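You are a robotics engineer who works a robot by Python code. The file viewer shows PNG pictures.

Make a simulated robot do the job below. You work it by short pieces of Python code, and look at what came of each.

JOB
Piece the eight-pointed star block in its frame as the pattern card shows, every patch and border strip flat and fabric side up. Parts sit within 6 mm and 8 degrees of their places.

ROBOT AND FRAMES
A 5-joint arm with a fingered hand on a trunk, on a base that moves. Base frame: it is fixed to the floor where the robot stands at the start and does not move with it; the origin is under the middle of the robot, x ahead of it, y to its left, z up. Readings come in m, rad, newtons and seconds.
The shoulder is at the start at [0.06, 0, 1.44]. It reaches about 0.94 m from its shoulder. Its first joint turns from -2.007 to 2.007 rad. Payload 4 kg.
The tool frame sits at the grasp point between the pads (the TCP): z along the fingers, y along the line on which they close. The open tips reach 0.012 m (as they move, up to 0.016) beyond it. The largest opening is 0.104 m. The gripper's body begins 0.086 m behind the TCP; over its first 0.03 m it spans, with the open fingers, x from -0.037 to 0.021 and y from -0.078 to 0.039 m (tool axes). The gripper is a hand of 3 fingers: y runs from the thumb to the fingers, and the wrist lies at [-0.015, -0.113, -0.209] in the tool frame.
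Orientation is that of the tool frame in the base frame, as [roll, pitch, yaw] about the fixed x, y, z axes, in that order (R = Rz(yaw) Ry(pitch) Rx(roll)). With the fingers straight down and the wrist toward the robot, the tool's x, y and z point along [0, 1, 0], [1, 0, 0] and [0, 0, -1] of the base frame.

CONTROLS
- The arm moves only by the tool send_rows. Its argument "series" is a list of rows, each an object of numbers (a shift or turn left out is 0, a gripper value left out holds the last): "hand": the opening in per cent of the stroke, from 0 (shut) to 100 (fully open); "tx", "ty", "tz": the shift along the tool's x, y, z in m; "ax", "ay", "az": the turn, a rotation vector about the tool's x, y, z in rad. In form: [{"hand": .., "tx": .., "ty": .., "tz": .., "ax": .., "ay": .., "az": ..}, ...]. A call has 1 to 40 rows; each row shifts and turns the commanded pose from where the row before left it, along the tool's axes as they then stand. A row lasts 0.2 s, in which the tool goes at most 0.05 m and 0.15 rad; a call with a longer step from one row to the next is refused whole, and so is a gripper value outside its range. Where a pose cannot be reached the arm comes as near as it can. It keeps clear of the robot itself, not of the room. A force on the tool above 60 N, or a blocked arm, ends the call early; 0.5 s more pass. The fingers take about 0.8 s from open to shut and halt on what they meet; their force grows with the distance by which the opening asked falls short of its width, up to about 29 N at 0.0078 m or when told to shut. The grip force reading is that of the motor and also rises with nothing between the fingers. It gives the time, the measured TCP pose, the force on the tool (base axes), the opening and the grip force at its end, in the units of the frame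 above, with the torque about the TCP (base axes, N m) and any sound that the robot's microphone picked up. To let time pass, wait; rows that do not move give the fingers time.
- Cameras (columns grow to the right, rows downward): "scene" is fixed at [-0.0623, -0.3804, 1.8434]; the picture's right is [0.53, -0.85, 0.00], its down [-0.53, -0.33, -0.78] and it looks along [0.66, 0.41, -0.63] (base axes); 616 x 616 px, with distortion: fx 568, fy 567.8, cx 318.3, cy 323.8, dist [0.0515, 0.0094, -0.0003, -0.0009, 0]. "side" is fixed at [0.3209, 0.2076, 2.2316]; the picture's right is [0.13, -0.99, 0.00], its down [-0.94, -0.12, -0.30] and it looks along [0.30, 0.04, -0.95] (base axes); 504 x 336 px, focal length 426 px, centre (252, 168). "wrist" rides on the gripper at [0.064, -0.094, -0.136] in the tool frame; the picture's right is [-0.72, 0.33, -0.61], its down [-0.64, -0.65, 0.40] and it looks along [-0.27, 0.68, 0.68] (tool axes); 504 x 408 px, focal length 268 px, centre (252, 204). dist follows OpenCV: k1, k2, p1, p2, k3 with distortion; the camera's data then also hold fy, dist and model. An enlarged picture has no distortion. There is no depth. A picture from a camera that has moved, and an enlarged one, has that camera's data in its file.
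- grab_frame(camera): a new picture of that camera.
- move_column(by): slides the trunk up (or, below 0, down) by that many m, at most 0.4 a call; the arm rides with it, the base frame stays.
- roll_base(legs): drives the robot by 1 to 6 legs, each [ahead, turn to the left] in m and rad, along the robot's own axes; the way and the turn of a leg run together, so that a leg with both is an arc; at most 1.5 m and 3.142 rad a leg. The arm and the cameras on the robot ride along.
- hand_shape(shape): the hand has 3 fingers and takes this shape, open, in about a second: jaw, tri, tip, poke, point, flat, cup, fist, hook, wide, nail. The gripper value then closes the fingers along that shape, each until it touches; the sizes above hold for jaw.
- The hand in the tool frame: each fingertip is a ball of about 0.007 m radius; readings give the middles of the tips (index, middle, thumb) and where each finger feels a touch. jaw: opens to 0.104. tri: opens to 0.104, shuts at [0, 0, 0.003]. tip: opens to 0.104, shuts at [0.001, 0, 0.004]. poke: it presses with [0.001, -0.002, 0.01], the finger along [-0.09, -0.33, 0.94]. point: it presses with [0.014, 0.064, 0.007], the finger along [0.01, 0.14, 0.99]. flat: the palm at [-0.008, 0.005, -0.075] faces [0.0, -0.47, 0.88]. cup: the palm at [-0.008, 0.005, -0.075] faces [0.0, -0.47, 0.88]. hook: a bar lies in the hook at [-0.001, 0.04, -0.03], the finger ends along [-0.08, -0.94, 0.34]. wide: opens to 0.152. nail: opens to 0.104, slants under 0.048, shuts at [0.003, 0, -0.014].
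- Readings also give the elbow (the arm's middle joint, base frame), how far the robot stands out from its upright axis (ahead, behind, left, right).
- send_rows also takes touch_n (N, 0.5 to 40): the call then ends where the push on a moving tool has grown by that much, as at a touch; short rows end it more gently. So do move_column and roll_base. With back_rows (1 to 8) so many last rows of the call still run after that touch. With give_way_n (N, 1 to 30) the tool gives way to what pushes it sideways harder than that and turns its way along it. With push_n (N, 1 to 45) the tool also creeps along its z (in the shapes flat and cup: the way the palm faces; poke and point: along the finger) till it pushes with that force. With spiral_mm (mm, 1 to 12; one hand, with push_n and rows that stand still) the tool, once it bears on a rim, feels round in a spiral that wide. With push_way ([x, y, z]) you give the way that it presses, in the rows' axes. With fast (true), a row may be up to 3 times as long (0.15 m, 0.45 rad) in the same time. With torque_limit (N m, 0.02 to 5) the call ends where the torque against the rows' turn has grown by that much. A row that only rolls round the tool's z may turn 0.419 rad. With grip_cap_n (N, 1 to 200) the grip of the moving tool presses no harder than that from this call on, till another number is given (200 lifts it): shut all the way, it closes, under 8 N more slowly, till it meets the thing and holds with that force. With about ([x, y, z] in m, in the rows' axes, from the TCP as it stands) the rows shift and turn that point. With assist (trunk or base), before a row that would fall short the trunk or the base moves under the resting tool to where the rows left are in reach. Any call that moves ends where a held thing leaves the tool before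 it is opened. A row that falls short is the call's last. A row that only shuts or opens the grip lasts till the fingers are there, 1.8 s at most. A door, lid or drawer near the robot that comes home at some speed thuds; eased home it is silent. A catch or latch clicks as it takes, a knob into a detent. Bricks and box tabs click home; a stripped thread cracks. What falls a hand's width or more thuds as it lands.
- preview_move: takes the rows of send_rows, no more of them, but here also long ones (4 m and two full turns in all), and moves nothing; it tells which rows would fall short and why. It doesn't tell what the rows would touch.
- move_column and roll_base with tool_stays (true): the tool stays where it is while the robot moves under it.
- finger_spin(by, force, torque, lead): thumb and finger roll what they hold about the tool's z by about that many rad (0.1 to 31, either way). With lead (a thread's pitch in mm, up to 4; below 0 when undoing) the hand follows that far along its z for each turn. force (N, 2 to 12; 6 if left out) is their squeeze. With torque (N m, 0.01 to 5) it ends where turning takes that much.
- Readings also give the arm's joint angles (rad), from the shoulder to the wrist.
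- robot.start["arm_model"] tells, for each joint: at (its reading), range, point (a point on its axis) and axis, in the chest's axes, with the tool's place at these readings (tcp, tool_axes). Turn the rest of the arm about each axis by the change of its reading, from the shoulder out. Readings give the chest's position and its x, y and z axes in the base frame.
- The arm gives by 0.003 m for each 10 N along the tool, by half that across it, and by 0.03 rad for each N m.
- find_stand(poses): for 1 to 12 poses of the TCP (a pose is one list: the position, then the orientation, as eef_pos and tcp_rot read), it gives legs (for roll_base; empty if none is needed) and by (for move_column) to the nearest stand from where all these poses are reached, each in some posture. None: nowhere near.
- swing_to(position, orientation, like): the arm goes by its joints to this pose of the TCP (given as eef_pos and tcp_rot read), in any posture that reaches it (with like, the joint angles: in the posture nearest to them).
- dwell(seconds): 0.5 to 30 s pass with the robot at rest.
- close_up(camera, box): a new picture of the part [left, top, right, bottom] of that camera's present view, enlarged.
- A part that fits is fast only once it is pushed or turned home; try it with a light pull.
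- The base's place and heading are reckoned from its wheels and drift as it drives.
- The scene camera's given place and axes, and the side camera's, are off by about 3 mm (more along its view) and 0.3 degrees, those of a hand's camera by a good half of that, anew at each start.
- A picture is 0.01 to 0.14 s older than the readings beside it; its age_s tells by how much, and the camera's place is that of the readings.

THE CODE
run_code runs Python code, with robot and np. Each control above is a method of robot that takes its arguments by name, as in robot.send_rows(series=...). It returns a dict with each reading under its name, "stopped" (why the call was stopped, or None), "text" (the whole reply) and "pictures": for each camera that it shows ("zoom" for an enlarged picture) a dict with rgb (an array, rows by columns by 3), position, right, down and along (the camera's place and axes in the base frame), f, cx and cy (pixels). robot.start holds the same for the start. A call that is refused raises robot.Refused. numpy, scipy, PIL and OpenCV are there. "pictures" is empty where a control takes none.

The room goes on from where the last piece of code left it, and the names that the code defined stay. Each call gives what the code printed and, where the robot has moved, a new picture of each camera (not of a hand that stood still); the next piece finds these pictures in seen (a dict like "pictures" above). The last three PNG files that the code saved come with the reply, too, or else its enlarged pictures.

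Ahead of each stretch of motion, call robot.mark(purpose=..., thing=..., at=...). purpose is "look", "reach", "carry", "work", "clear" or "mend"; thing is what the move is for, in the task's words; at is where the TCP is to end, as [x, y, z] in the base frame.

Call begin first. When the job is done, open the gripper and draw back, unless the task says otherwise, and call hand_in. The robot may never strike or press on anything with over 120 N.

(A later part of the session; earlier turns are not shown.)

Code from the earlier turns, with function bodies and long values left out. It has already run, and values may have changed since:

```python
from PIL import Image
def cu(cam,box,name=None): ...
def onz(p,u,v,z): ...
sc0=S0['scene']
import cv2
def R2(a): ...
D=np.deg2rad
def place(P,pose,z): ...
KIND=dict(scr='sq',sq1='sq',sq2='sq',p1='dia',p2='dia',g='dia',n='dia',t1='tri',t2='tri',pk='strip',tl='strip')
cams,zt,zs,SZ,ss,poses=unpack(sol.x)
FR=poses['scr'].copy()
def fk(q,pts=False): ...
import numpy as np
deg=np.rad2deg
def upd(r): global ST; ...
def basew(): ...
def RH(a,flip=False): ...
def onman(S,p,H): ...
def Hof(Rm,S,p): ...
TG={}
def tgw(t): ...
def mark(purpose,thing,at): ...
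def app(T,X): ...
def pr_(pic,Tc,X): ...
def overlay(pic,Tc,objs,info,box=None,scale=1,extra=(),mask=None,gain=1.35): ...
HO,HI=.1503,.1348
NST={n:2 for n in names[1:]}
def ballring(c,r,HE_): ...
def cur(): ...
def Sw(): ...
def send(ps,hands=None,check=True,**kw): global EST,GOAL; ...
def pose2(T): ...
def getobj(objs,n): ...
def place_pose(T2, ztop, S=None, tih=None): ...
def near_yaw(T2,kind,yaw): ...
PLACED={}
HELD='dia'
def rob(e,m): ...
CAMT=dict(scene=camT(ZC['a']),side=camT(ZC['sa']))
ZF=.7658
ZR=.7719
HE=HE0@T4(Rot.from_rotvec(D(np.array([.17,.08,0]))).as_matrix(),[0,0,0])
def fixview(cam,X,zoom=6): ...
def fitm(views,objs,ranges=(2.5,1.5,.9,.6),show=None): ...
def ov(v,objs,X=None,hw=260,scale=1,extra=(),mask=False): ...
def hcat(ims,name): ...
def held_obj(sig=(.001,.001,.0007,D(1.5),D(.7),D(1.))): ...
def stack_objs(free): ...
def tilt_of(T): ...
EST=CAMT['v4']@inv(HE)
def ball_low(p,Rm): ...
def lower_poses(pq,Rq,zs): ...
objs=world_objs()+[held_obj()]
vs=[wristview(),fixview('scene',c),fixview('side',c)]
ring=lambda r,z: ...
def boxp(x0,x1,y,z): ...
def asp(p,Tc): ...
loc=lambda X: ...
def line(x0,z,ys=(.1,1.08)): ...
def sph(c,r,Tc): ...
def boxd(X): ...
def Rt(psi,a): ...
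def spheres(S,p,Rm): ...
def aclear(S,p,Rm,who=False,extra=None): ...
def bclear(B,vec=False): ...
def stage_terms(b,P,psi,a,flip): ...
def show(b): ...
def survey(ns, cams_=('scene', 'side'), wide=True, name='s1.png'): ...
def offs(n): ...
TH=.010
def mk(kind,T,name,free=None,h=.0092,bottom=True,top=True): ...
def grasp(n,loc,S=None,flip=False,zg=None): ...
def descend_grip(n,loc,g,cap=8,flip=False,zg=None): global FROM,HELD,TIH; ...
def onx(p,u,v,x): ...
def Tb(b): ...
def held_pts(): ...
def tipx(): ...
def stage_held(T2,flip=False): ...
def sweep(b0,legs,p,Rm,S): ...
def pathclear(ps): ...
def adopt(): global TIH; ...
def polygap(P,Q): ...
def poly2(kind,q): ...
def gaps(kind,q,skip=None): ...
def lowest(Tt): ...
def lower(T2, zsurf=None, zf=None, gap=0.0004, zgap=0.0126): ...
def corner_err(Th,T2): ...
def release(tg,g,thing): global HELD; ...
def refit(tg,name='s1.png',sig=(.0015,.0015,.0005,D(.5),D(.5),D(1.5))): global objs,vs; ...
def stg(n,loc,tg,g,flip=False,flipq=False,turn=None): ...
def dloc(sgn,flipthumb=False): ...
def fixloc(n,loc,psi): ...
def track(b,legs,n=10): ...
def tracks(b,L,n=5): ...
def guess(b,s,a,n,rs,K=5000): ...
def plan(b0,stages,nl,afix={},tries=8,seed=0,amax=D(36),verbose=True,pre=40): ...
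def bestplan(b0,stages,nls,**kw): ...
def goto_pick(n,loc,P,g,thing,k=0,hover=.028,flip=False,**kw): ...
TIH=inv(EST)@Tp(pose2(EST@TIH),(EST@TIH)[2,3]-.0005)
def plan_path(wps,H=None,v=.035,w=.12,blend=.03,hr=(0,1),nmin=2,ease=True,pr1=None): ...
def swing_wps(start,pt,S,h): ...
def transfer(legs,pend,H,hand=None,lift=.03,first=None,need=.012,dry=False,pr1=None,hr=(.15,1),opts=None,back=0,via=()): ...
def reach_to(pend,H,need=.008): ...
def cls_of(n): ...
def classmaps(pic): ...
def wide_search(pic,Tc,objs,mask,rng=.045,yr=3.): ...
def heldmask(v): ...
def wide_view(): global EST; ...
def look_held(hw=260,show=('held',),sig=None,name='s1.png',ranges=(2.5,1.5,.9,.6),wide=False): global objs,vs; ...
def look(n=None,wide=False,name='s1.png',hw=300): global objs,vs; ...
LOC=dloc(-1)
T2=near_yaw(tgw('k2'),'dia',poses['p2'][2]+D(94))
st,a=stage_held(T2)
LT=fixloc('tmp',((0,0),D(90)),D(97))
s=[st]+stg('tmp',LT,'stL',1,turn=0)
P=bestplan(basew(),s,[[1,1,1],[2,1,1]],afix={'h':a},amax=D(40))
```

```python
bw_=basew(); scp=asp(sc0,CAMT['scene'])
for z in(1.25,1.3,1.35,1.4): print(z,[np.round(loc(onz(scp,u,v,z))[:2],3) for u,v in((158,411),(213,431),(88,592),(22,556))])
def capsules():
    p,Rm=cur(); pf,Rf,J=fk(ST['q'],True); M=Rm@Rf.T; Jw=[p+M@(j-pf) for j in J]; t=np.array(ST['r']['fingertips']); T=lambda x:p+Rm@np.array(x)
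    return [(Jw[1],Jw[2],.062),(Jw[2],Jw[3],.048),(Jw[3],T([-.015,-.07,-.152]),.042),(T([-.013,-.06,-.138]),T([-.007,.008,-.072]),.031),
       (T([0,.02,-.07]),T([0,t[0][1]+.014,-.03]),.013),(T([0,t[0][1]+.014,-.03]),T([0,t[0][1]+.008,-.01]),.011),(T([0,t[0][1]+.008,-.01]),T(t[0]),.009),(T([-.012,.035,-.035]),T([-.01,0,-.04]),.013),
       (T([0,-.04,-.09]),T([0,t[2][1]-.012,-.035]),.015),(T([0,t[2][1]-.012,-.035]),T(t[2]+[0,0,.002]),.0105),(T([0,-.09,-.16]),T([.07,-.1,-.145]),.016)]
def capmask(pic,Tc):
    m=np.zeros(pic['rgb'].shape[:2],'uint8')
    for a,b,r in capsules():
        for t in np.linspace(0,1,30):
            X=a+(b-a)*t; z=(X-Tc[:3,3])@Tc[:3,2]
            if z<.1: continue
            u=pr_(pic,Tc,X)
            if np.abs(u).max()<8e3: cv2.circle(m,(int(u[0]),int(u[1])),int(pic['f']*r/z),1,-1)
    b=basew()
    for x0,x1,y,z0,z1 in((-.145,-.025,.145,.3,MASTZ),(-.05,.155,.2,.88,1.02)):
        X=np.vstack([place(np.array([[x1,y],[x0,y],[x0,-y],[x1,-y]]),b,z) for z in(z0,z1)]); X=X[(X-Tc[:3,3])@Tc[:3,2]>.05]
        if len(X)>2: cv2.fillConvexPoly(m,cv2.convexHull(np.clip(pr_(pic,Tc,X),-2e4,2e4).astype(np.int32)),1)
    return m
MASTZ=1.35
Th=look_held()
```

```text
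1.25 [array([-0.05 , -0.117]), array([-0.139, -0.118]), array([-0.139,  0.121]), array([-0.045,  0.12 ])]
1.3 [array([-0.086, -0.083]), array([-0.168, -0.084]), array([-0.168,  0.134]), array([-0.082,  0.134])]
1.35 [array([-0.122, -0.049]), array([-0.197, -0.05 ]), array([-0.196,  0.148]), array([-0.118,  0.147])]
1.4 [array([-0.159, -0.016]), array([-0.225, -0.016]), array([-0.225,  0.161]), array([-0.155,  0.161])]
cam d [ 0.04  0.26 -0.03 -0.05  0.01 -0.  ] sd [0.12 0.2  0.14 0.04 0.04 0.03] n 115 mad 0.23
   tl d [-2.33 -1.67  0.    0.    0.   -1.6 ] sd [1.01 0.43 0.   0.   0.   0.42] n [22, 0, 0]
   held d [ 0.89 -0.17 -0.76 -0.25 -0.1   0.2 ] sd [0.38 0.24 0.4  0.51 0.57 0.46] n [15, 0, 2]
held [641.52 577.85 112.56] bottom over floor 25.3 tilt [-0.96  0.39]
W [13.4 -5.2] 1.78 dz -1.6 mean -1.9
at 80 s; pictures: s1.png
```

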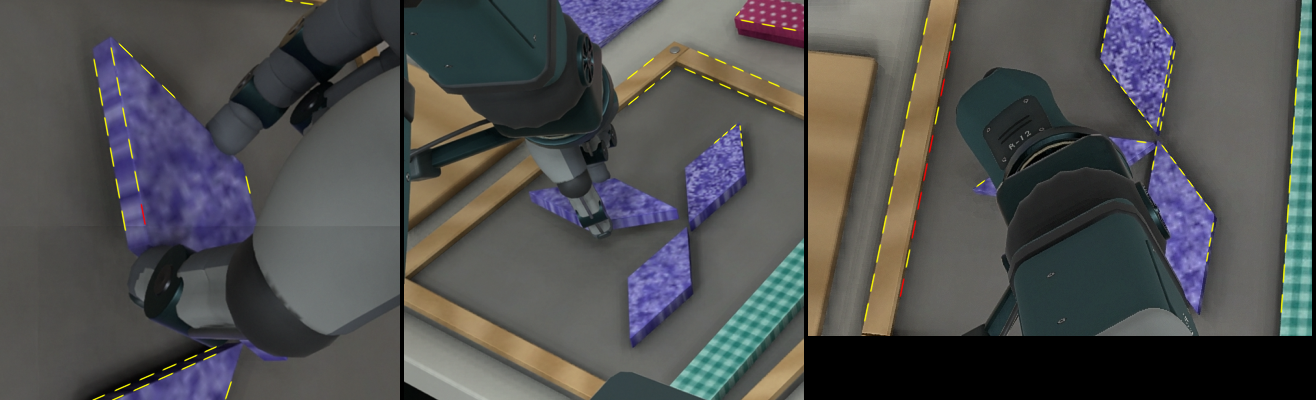

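```python
import inspect
def capmask(pic,Tc):
    m=np.zeros(pic['rgb'].shape[:2],'uint8')
    for a,b,r in capsules():
        for t in np.linspace(0,1,30):
            X=a+(b-a)*t; z=(X-Tc[:3,3])@Tc[:3,2]
            if z<.1: continue
            u=pr_(pic,Tc,X)
            if np.abs(u).max()<8e3: cv2.circle(m,(int(u[0]),int(u[1])),int(pic['f']*r/z),1,-1)
    b=basew()
    for x0,x1,y,z0,z1 in((-.143,-.045,.123,.7,1.253),(-.05,.155,.2,.88,1.0)):
        X=np.vstack([place(np.array([[x1,y],[x0,y],[x0,-y],[x1,-y]]),b,z) for z in(z0,z1)]); X=X[(X-Tc[:3,3])@Tc[:3,2]>.05]
        if len(X)>2: cv2.fillConvexPoly(m,cv2.convexHull(np.clip(pr_(pic,Tc,X),-2e4,2e4).astype(np.int32)),1)
    return m
Th=look_held(name=None)
def settle(T2,tg,g,thing,tol=.8,tries=2,**kw):
    for i in range(tries):
        lower(T2,**kw); Th=look_held(hw=500 if HELD=='strip' else 260); e=corner_err(Th,T2); gp=gaps(HELD,pose2(Th)); print('corner err %.2f'%e,gp)
        if e<tol: release(tg,g,thing); return True
        if e>3: break
    return False
settle(T2,'k2',.049,'purple diamond',tol=.9,tries=1)
```

```text
cam d [ 0.08  0.16  0.01 -0.03  0.02  0.01] sd [0.11 0.17 0.12 0.04 0.04 0.03] n 115 mad 0.30
   tl d [-3.02 -1.92  0.    0.    0.   -1.58] sd [0.97 0.42 0.   0.   0.   0.42] n [22, 0, 0]
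   held d [ 0.32 -0.56 -0.53  0.25 -0.38  0.23] sd [0.28 0.18 0.3  0.41 0.43 0.32] n [10, 21, 3]
held [642.17 577.79 112.8 ] bottom over floor 24.8 tilt [-1.02 -0.03]
W [13.5 -5.2] 1.79 dz -1.6 mean -1.9
tilt [-0.88 -0.66] tile ends 1.4 mm up
t 81.4 p [0.6476 0.5842 0.7816] gap 0.0369 grip 7.8 F [-0.1, 0.9, -0.8] err mm [-1.   0.5  0.1] deg [ 0.42 -0.29 -0.13] | touch: [[0.0001, 0.0211, 0.0045], -, [0.0004, -0.0202, 0.0036]]
cam d [-0.4   0.07 -0.15  0.07 -0.07 -0.16] sd [0.11 0.16 0.12 0.04 0.04 0.03] n 90 mad 0.37
   tl d [ 3.46 -3.32  0.    0.    0.   -0.94] sd [1.07 0.48 0.   0.   0.   0.41] n [11, 0, 0]
   held d [ 0.1  -0.21 -0.41 -0.47 -0.6  -0.41] sd [0.37 0.14 0.41 0.48 0.36 0.42] n [10, 22, 3]
held [650.52 583.21 112.96] bottom over floor 1.0 tilt [-1.53  0.65]
W [13.9 -4.7] 1.76 dz -1.5 mean -1.7
corner err 0.72 {'k4': 1.75, 'k0': 2.83}
t 82.7 p [0.6483 0.5842 0.7818] gap 0.0483 grip 0.0 F [-0.2, 0.1, -0.1] err mm [0.1 0.6 0.2] deg [ 0.29 -0.18  0.03]
tips [0.0001, 0.0307, 0.004] [0.0, -0.0319, 0.0025]
cam d [-0.01 -0.15 -0.06  0.02 -0.01 -0.01] sd [0.11 0.16 0.12 0.04 0.04 0.03] n 93 mad 0.41
   k2 d [-0.61 -0.44 -0.25 -0.06 -0.49  0.89] sd [0.24 0.22 0.33 0.36 0.32 0.32] n [17, 20, 3]
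   tl d [ 3.84 -3.25  0.    0.    0.   -0.96] sd [1.07 0.48 0.   0.   0.   0.41] n [11, 0, 0]
W [13.9 -4.7] 1.75 dz -1.5 mean -1.7
k2 off [-0.73 -0.53  0.28] z -0.3 tilt [-0.49  0.06] {'k4': 1.79, 'k0': 2.67}
at 83 s; pictures: scene, wrist, side, s1.png
```

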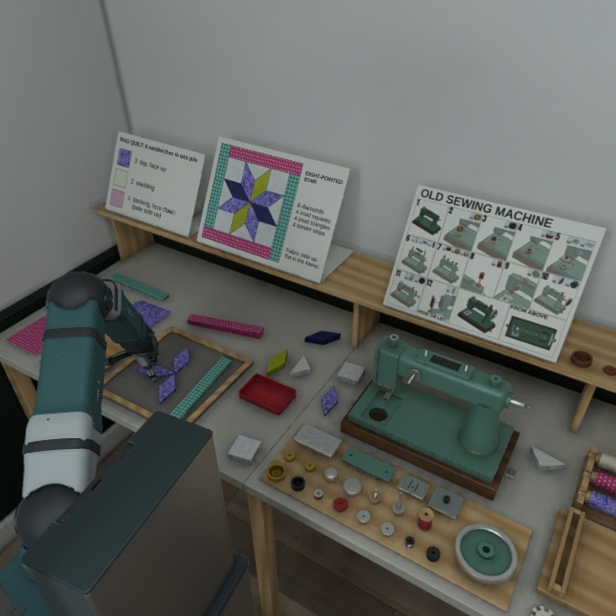

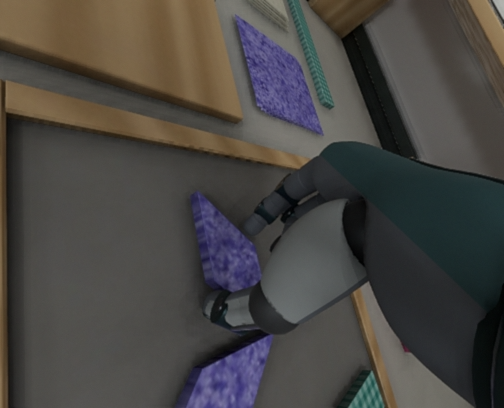

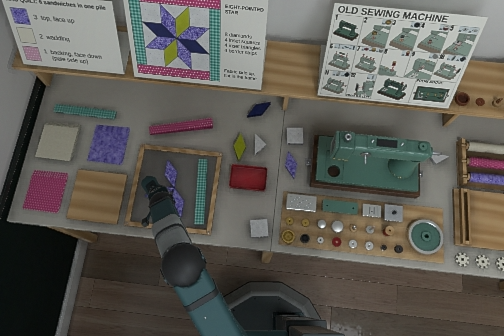

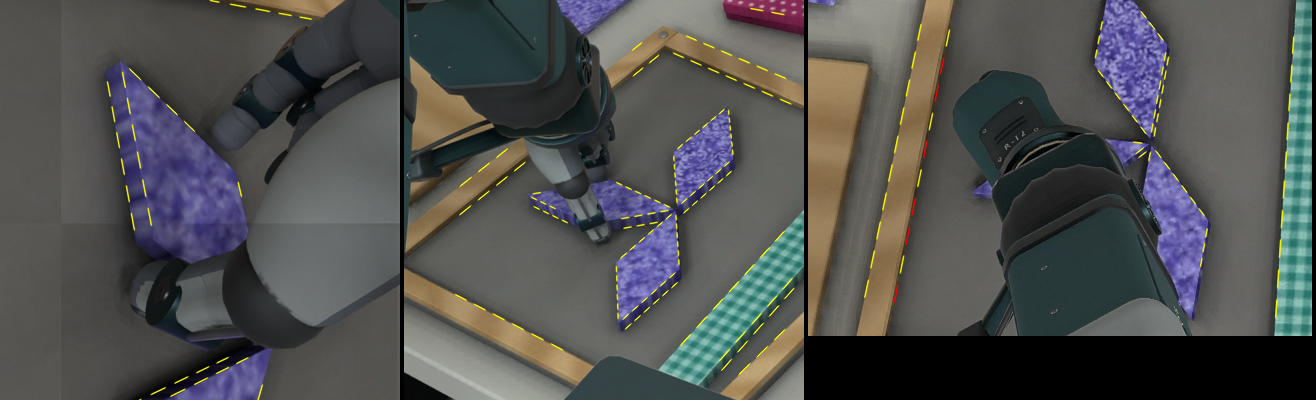

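```python
s=stg('tmp',LT,'stL',1,turn=0)+stg('g',dloc(1),'k7',2,turn=D(-25))
P=bestplan(basew(),s,[[1,1,1,1],[2,1,1,1],[1,1,0,1]],amax=D(40))
goto_pick('tmp',LT,P,.039,'teal border strip')
look('tmp',wide=True); survey(['k2'],wide=False,name='s2.png'); survey(['tl','p2'],name=None)
poses['tmp']=pose2(getobj(objs,'tmp')['T']); print(deg(grasp('tmp',LT)[2]))
```

```text
[1, 1, 1, 1] cost 2.41 a {1: -37, 2: -32} [(-0.43, 7)] -> (0.23 -0.30 h104) al57 r0.66 | [(0.26, -6)] -> (0.18 -0.04 h98) al52 r0.66 | [(-0.16, 1)] -> (0.21 -0.20 h99) al36 r0.66 | [(0.56, 0)] -> (0.11 0.35 h99) al10 r0.48
[2, 1, 1, 1] cost 2.48 a {1: -37, 2: -31} [(-0.09, 8), (-0.33, -4)] -> (0.25 -0.29 h101) al57 r0.64 | [(0.25, 3)] -> (0.19 -0.05 h104) al52 r0.66 | [(-0.17, 0)] -> (0.23 -0.21 h104) al37 r0.65 | [(0.56, 0)] -> (0.10 0.33 h103) al11 r0.51
[1, 1, 0, 1] no plan
transfer (0, 0) (0.248, 5, 'wall') (0.184, 4, 'parts2') rows 10 legs [(-0.432, 6.9)]
t 85.2 p [0.6759 0.8043 0.8083] gap 0.0381 grip 0.0 F [0.2, -0.1, 0.6] err mm [-0.2  1.1  2.2] deg [ 0.03 -0.06  0.14]
t 87.8 p [0.672  0.4482 0.8066] gap 0.0381 grip 0.1 F [0.7, -0.2, 0.1]
base [ 0.2335 -0.2824] 104.6
wide [ 0.8 -8.2] -0.2 score 218 of 985 pts
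cam d [-0.51  0.23  0.13 -0.17 -0.06  0.04] sd [0.26 0.14 0.27 0.03 0.04 0.05] n 173 mad 0.26
cam d [-0.   -0.01  0.03 -0.01 -0.    0.  ] sd [0.22 0.1  0.22 0.03 0.03 0.03] n 173 mad 0.23
   tmp d [ 0.15 -0.19  0.    0.    0.    0.03] sd [0.17 0.06 0.   0.   0.   0.05] n [36]
W [ 13.5 -10.2] 1.62 dz -1.7 mean -1.8
base [ 0.2325 -0.2884] 104.5 clear [0.224 1.068 1.104 0.045]
   k2 d [ 0.06 -0.01  0.    0.    0.   -0.21] sd [0.06 0.1  0.   0.   0.   0.1 ] n [33, 36]
k2 off [-0.67 -0.54  0.07]
   tl d [-0.29  0.04  0.    0.    0.   -0.29] sd [0.07 0.13 0.   0.   0.   0.06] n [48, 48]
tl [0.9218 0.9242] -89.86
   p2 d [-0.24 -0.21  0.    0.    0.    0.15] sd [0.09 0.05 0.   0.   0.   0.08] n [30, 30]
p2 [0.8153 0.1321] 17.56
-37.65935406640157
at 88 s; pictures: scene, wrist, side, s1.png, s2.png
```

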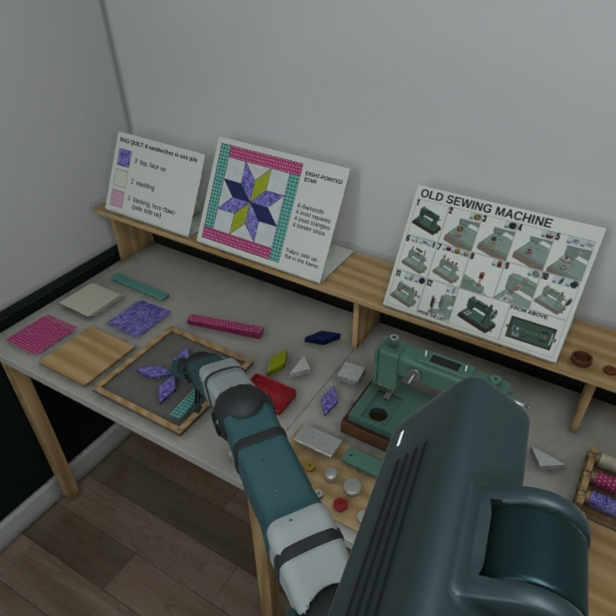

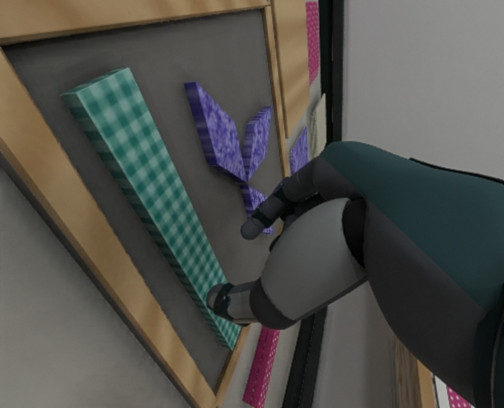

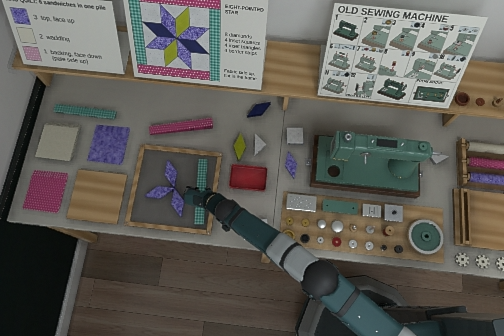

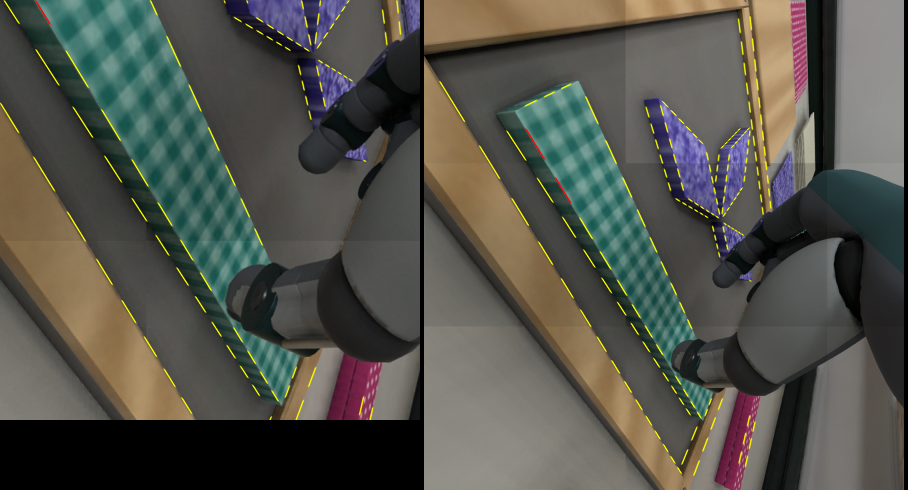

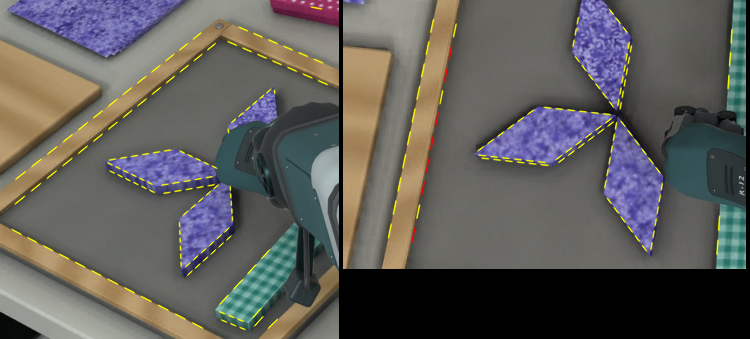

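```python
def zg_of(a): return .006*np.cos(a)+.0066-TH
def zgap_now():
    Rm=cur()[1]; return .006*abs(Rm[2,2])+.0078
a=grasp('tmp',LT)[2]
r=descend_grip('tmp',LT,.038,zg=zg_of(a)); NST['tmp']=0; del PLACED['tmp']
Th=look_held(sig=(.002,.002,.0005,D(.3),D(1),D(1.5)),hw=500); print(TIH[:3,3])
T2=near_yaw(tgw(TG['stL']+[0,-.002,0]),'strip',pose2(Th)[2]); st,a=stage_held(T2)
s=[st]+stg('g',dloc(1),'k7',2,turn=D(-25))
P=bestplan(basew(),s,[[1,1,1],[2,1,1]],afix={'h':a},amax=D(40))
```

```text
a -37.7 [[(3.4, 'tmp'), (41.7, 'k4'), (57.8, 'frame')], [(4.5, 'tmp'), (5.0, 'frame'), (85.9, 'k4')]] (0.172, 4, 'parts2')
t 89.1 p [0.6709 0.4373 0.7782] gap 0.0381 grip 0.1 F [0.1, 0.2, 0.3] err mm [-1.   0.6  1.1] deg [ 0.32  0.22 -0.2 ]
t 90.4 p [0.6709 0.4372 0.7781] gap 0.0270 grip 7.9 F [0.6, -0.1, 0.9] err mm [-0.8  0.4  0.8] deg [ 0.27  0.19 -0.17] | touch: [[0.0021, 0.015, 0.0042], -, [-0.0003, -0.0159, 0.0029]]
tips [0.0006, 0.0195, 0.0038] [0.0004, -0.0223, 0.0033]
cam d [-0.09  0.37 -0.04  0.19  0.08 -0.2 ] sd [0.16 0.13 0.16 0.02 0.02 0.04] n 148 mad 0.21
   held d [-0.91  1.13  0.05  0.07 -0.11  0.53] sd [0.14 0.13 0.12 0.06 0.19 0.07] n [25, 20, 20]
held [ 673.25  435.76 -173.49] bottom over floor 0.2 tilt [ 0.17 -0.29]
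W [ 14.6 -10. ] 1.7 dz -1.7 mean -1.7
[-0.0001 -0.0013  0.0019]
[1, 1, 1] cost 1.55 a {'h': -38, 2: -32} [(0.26, -3)] -> (0.17 -0.04 h101) al51 r0.66 | [(-0.17, 0)] -> (0.21 -0.20 h102) al36 r0.66 | [(0.56, 0)] -> (0.09 0.35 h101) al10 r0.50
[2, 1, 1] cost 1.67 a {'h': -38, 2: -32} [(0.09, -2), (0.16, 1)] -> (0.18 -0.04 h103) al51 r0.66 | [(-0.18, 0)] -> (0.22 -0.21 h103) al36 r0.66 | [(0.56, 0)] -> (0.08 0.34 h103) al11 r0.52
at 90 s; pictures: scene, wrist, side, s1.png
```

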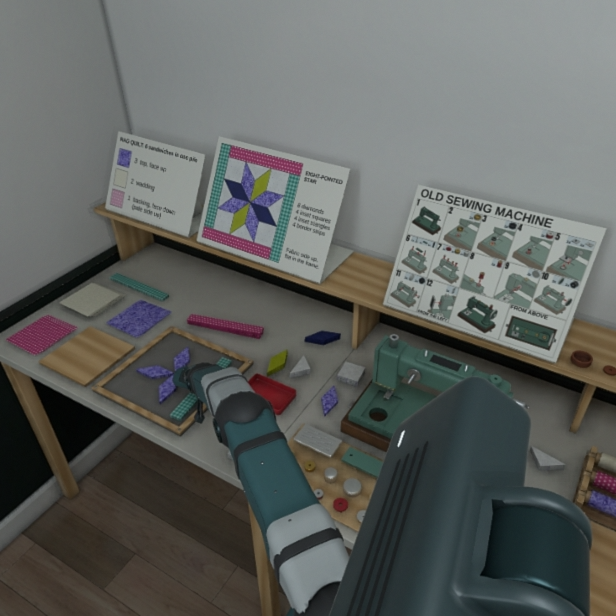

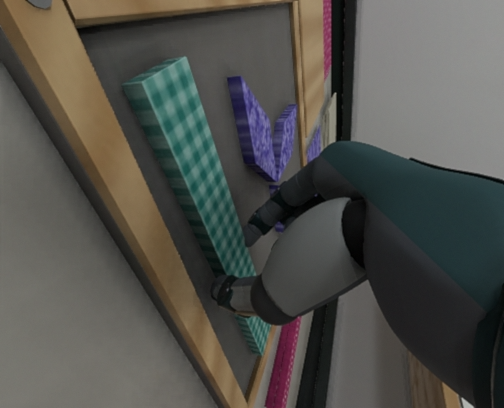

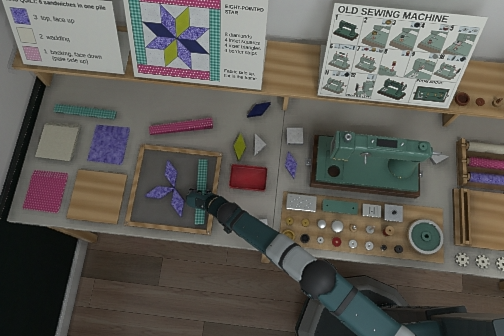

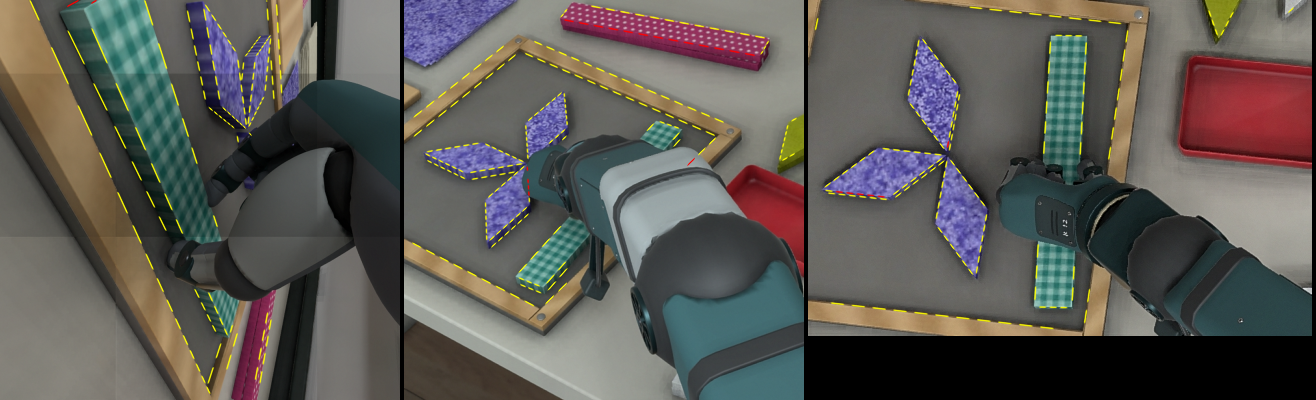

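```python
T2=near_yaw(tgw(TG['stL']+[0,-.0012,0]),'strip',pose2(Th)[2]); st,a=stage_held(T2)
mark('carry','teal border strip',st[0])
transfer(P['legs'][0],st[0]+[0,0,.022],RH(a),lift=.03)
Th=look_held(wide=True,sig=(.002,.002,.001,D(2),D(1),D(1.5)),hw=500); print(T2*[1000,1000,180/np.pi],place_pose(T2,ZF+TH)[2],basew(),bclear(basew(),True).ravel(),ST['r']['fingertips'])
```

```text
transfer (0, 0) (0.175, 4, 'parts2') (0.193, 4, 'parts2') rows 4 legs [(0.258, -2.6)]
t 92.4 p [0.7127 0.4234 0.803 ] gap 0.0261 grip 8.4 F [-0.4, -0.2, -0.2] err mm [-0.4  0.7  0.2] deg [-0.11 -0.08  0.23] | touch: [[0.0017, 0.0156, 0.0042], -, [-0.0003, -0.0163, 0.0031]]
t 94.3 p [0.6898 0.6456 0.8038] gap 0.0264 grip 7.5 F [-0.8, -0.7, 0.2] | touch: [[0.0012, 0.0145, 0.004], -, [0.0007, -0.0155, 0.0026]]
base [ 0.1787 -0.044 ] 101.6
wide [0.  2.2] -0.4 score 50 of 476 pts
cam d [ 0.37  0.67 -0.76 -0.01 -0.02  0.22] sd [0.37 0.52 0.32 0.11 0.06 0.16] n 46 mad 0.31
W [13.4 -5.5] 1.63 dz -1.9 mean -1.6
cam d [ 0.41 -0.28 -0.23  0.02 -0.01  0.08] sd [0.16 0.31 0.19 0.08 0.04 0.08] n 73 mad 0.24
   held d [ 0.74  1.68 -0.88  0.21 -1.37 -1.19] sd [0.19 0.11 0.16 0.08 0.21 0.1 ] n [28, 17, 20]
held [689.66 648.32 180.  ] bottom over floor 24.8 tilt [ 0.24 -1.28]
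W [14.6 -6.5] 1.7 dz -2.1 mean -1.6
[ 686.6011  650.0197 -178.9271] [0.0577 0.0736] [ 0.1787 -0.0405  1.7727] [0.0509 0.8433 0.8548 0.1061 0.2263 0.3237] [[0.001, 0.0198, 0.0049], [-0.009, -0.002, -0.059], [0.001, -0.0212, 0.0025]]
at 94 s; pictures: scene, wrist, side, s1.png
```

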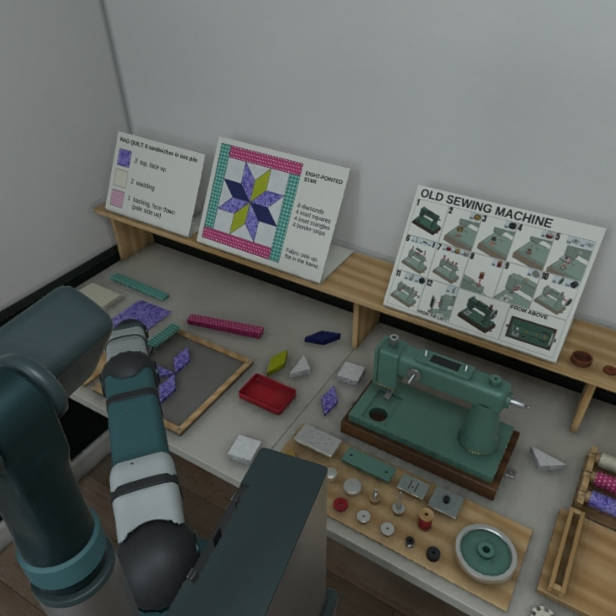

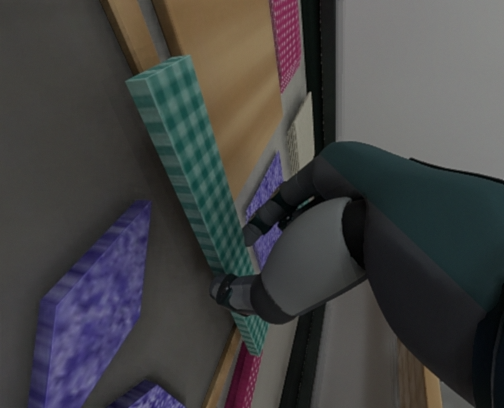

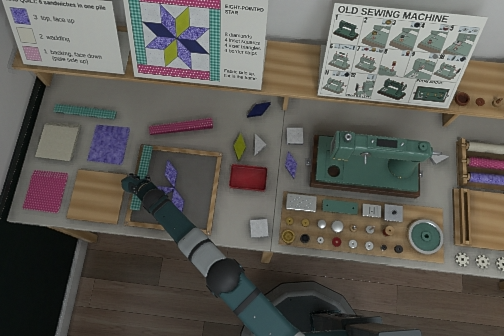

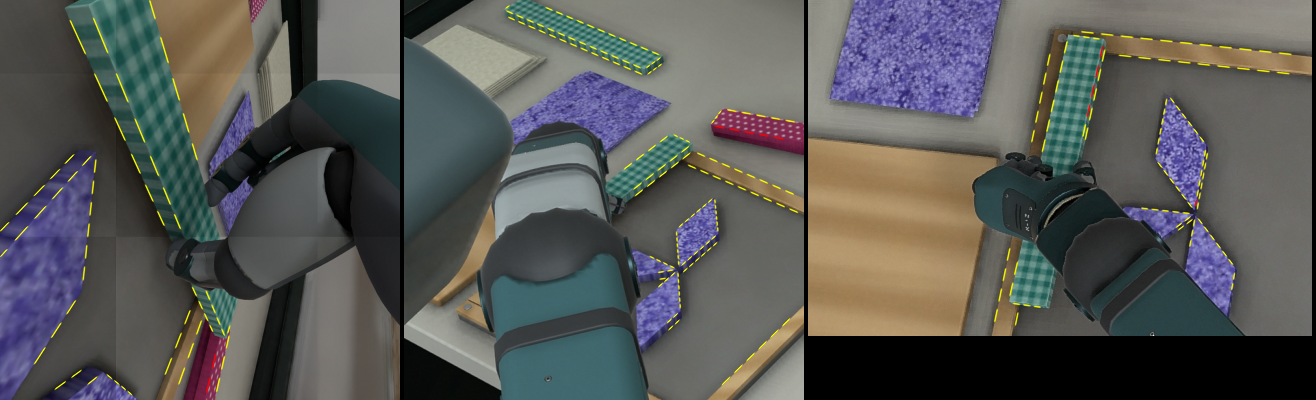

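```python
settle(T2,'stL',.037,'teal border strip',tol=1.0,tries=2,zsurf=ZR,zgap=.0118); print(ST['r']['fingertips'])
```

```text
tilt [0.06 0.07] tile ends 5.6 mm up
t 95.5 p [0.6855 0.6527 0.7847] gap 0.0264 grip 9.0 F [0.5, 0.1, 0.9] err mm [-1.5  2.   1. ] deg [-0.01  0.11  0.04] | touch: [[0.0012, 0.0164, 0.0056], -, [0.0007, -0.0162, 0.0028]]
cam d [-0.33  0.23 -0.55  0.05 -0.03  0.05] sd [0.18 0.33 0.21 0.08 0.05 0.07] n 68 mad 0.29
   held d [ 0.02 -0.01  0.06 -0.06 -0.15 -0.14] sd [0.23 0.12 0.18 0.09 0.23 0.1 ] n [28, 17, 18]
held [ 686.01  650.75 -179.02] bottom over floor 5.4 tilt [ 0.01 -0.26]
W [16.5 -7.5] 1.79 dz -2.5 mean -1.8
corner err 1.10 {'k2': 2.47, 'rimF': 1.88, 'rimL': 1.22}
tilt [0.02 0.03] tile ends 5.6 mm up
t 96.3 p [0.688  0.6513 0.7861] gap 0.0255 grip 8.1 F [-0.4, 0.4, 0.4] err mm [1.  0.6 2.4] deg [ 0.17  0.1  -0.01] | touch: [[0.0014, 0.0161, 0.0046], -, [0.0007, -0.0157, 0.0032]]
cam d [-0.59  0.6  -0.64  0.11 -0.05 -0.18] sd [0.18 0.34 0.22 0.08 0.05 0.07] n 67 mad 0.37
   held d [-0.22 -0.14  0.06 -0.04  0.03  1.07] sd [0.23 0.12 0.19 0.1  0.24 0.11] n [28, 17, 18]
held [ 686.51  650.13 -178.04] bottom over floor 5.3 tilt [-0.06 -0.1 ]
W [15. -6.] 1.72 dz -3.4 mean -2.0
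corner err 1.97 {'k2': 0.84, 'rimF': 1.18, 'rimL': 0.21}
[[0.001, 0.0198, 0.0049], [-0.009, -0.002, -0.059], [0.0003, -0.0201, 0.0029]]
at 96 s; pictures: scene, wrist, side, s1.png
```

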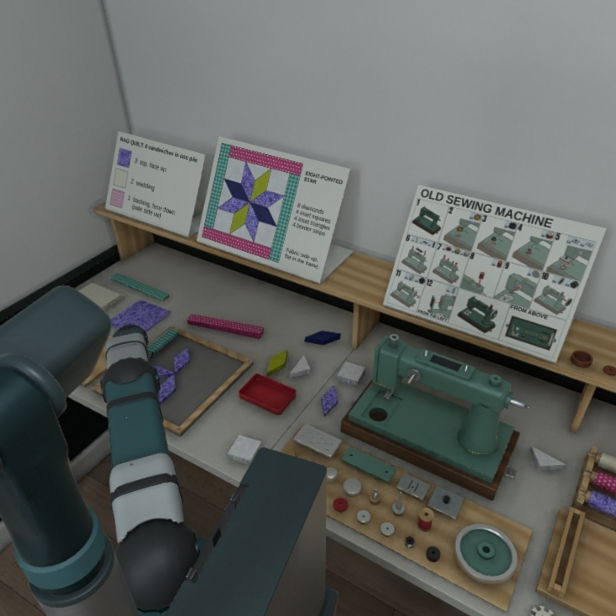

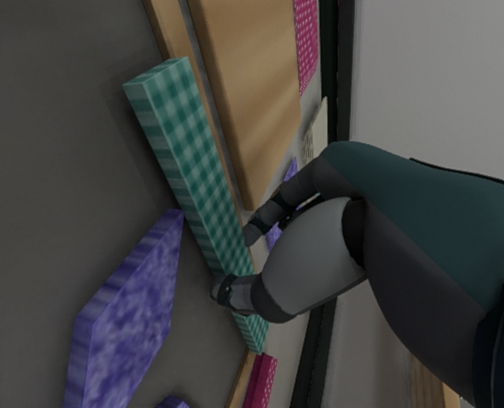

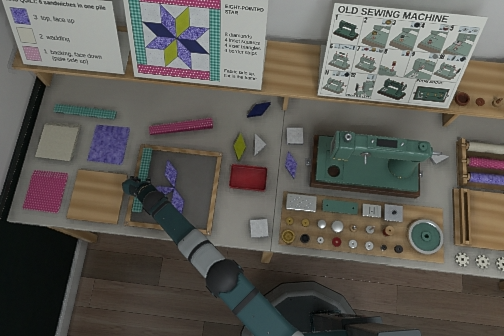

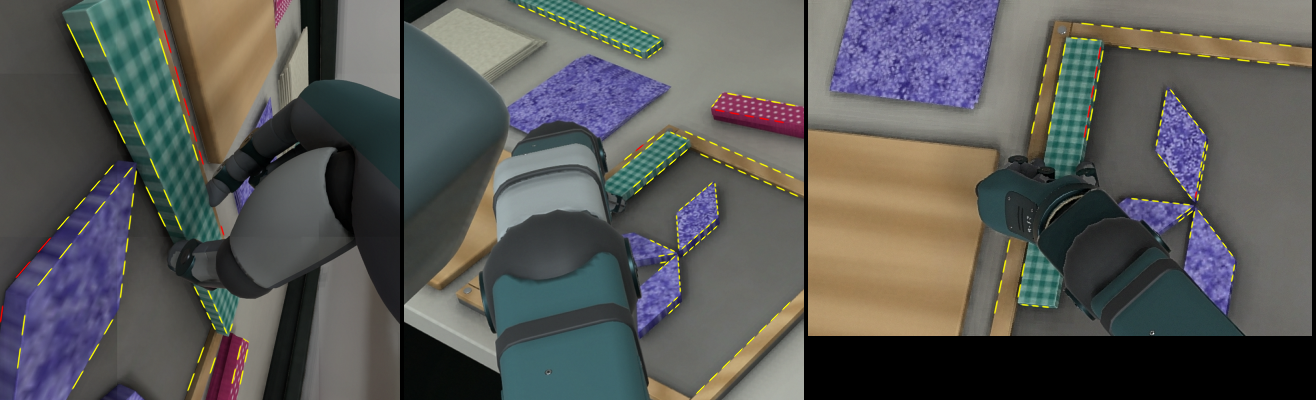

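```python
release('stL',.037,'teal border strip')
P_=(poly2(*PLACED['stL'])-FR[:2])@R2(FR[2]); print(P_*1000,ST['r']['fingertips']); print(offs('k2'))
```

```text
t 97.8 p [0.6875 0.6518 0.7857] gap 0.0399 grip 0.1 F [0.1, 0.0, 0.2] err mm [0.7 0.8 2.4] deg [0.07 0.15 0.09]
tips [0.0014, 0.026, 0.003] [0.0, -0.0266, 0.0034]
cam d [-0.    0.45 -0.1   0.04  0.03 -0.16] sd [0.17 0.32 0.18 0.07 0.04 0.06] n 76 mad 0.36
   k2 d [ 0.32 -0.72  0.    0.    0.    0.17] sd [0.1  0.17 0.   0.   0.   0.13] n [21, 7, 10]
   stL d [ 0.15 -0.78 -0.37  0.75 -0.1  -0.13] sd [0.14 0.16 0.16 0.21 0.08 0.09] n [28, 17, 18]
W [12.8 -4.4] 1.59 dz -3.4 mean -2.2
stL off [ 0.05 -1.86  0.76] z -0.4 tilt [-0.1  -0.75] {'k2': 0.19, 'rimF': 1.08, 'rimL': 1.25}
[[-101.1327   99.6505]
 [ 133.6464  102.7798]
 [ 133.2373  133.4771]
 [-101.5419  130.3478]] [[0.0014, 0.026, 0.003], [-0.009, -0.002, -0.059], [0.0, -0.0266, 0.0034]]
[-0.67 -0.54  0.07]
at 98 s; pictures: scene, wrist, side, s1.png
```

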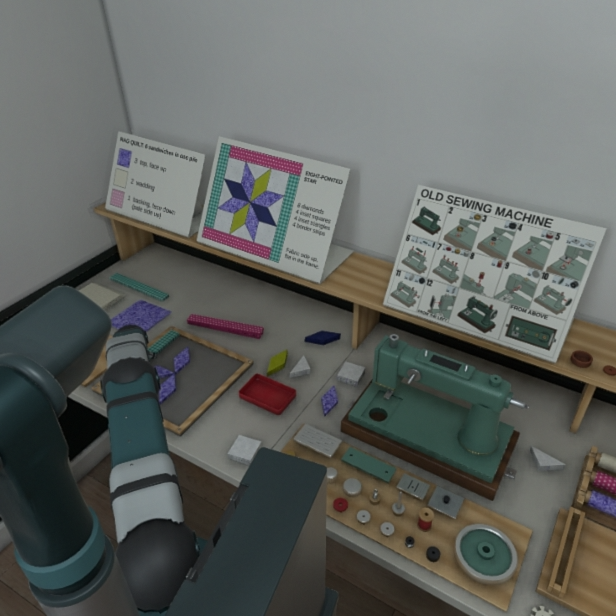

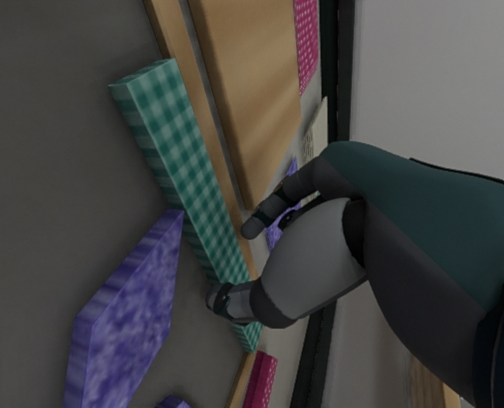

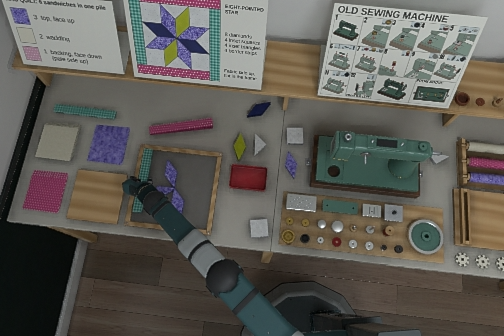

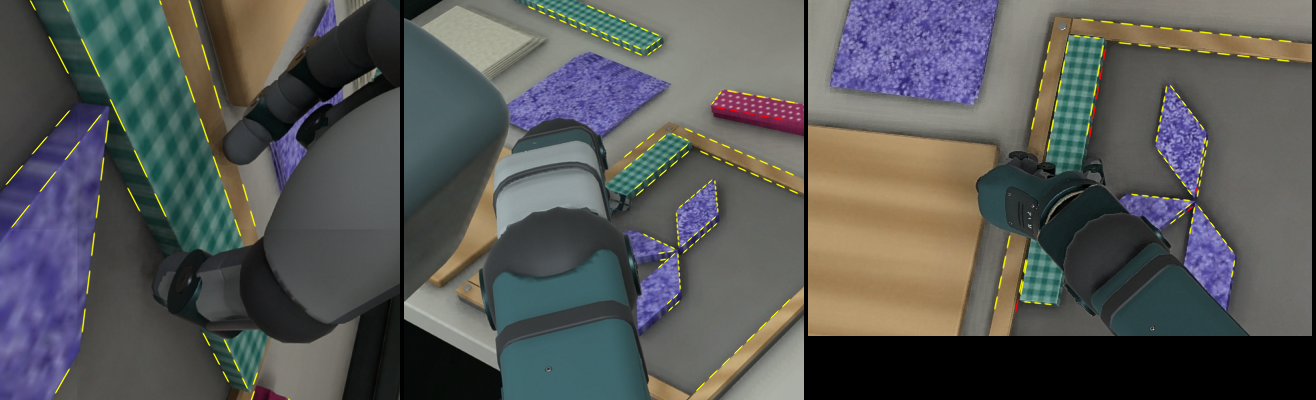

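```python
def tip_frame(i):
    t=np.array(ST['r']['fingertips'][i]); X=app(EST,t+([0,0,.003] if i==2 else 0)); return np.r_[(X[:2]-FR[:2])@R2(FR[2]),X[2]-ZF]
def slide(d,step=.002,**kw):
    # straight shift, given in the frame's axes
    p0,R0=cur(); S=Sw(); H=Hof(R0,S,p0); d=np.r_[R2(FR[2])@np.array(d[:2]),d[2] if len(d)>2 else 0]; n=max(2,int(np.ceil(np.linalg.norm(d)/step)))
    return send([(p0+d*f,onman(S,p0+d*f,H)[0]) for f in np.arange(1,n+1)/n],**kw)
t=tip_frame(2); print(t*1000,tip_frame(0)*1000)
dy=HI-.0306-np.sqrt(.0073**2-max(t[2]-TH,0)**2)+.0012-t[1]; print(dy)
mark('work','teal border strip',EST[:3,3]+[0,dy,0])
slide([0,dy],touch_n=3)
PLACED['stL']=('strip',near_yaw(tgw(TG['stL']+[0,.0005,0]),'strip',PLACED['stL'][1][2])); refit('stL'); print((poly2(*PLACED['stL'])-FR[:2])@R2(FR[2])*1000,ST['r']['fingertips'])
```

```text
[20.5792 91.6255 13.0429] [ 16.9811 144.2284  13.5672]
0.007062583102875719
t 99.0 p [0.6872 0.6587 0.7856] gap 0.0352 grip 0.1 F [0.1, -0.7, 1.7] err mm [0.3 0.5 2.3] deg [-0.22 -0.04  0.23] | touch: [[0.003, 0.0257, 0.012], -, -]
cam d [ 0.29 -1.05 -0.16 -0.09 -0.17  0.26] sd [0.17 0.31 0.2  0.07 0.04 0.06] n 71 mad 0.30
   k2 d [ 0.31 -0.97  0.    0.    0.    0.05] sd [0.1  0.15 0.   0.   0.   0.13] n [18, 11, 11]
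   stL d [ 0.17 -2.46 -0.35  0.95 -0.03  0.85] sd [0.14 0.18 0.18 0.23 0.09 0.1 ] n [30, 17, 17]
W [13.9 -5.5] 1.72 dz -2.6 mean -2.4
stL off [ 0.12 -1.97  0.85] z -0.4 tilt [-0.02 -0.95] {'k2': -0.0, 'rimF': 0.99, 'rimL': 1.17}
[[-101.0362   99.3686]
 [ 133.7379  102.8542]
 [ 133.2822  133.5508]
 [-101.4919  130.0652]] [[0.0005, 0.0236, 0.0035], [-0.009, -0.002, -0.059], [0.0, -0.0266, 0.0034]]
at 99 s; pictures: scene, wrist, side, s1.png
```

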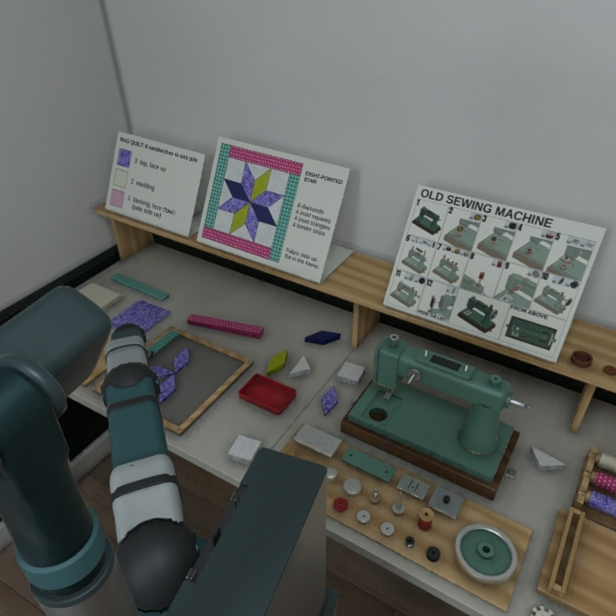

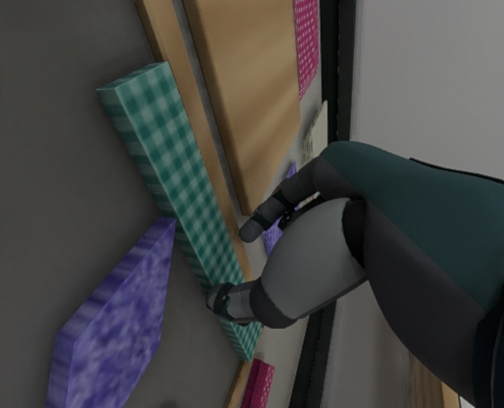

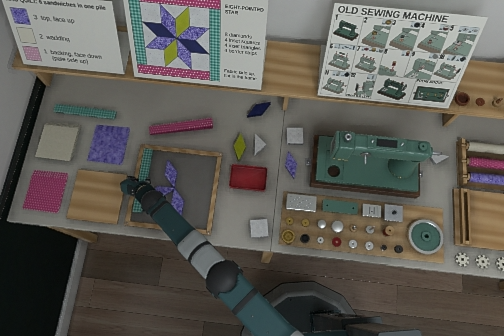

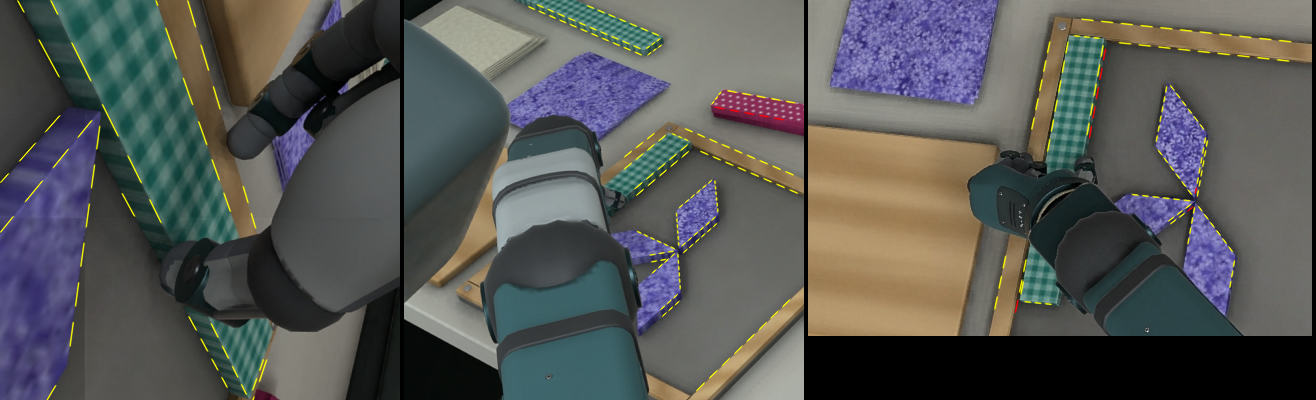

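```python
wz=cu('wrist',[185,265,269,333]); sz_=fixview('scene',EST[:3,3],10); sd_=fixview('side',EST[:3,3],10)
tp=np.array(ST['r']['fingertips']); X=app(EST,tp[2]); print(tip_frame(2)*1000,tip_frame(0)*1000,(EST[2,3]-ZF)*1000)
hcat([overlay(wz,EST@HE,[],None,extra=[ballring(X,.007,EST@HE)],gain=2.),overlay(sz_['pic'],sz_['Tc'],[],None,extra=[ballring(X,.007,sz_['Tc'])],gain=1.8),overlay(sd_['pic'],sd_['Tc'],[],None,extra=[ballring(X,.007,sd_['Tc'])],gain=1.8)],'s1.png')
```

```text
[20.9705 98.2401 13.5326] [ 17.8472 148.425   14.1776] 17.869708384594894
at 99 s; pictures: s1.png
```

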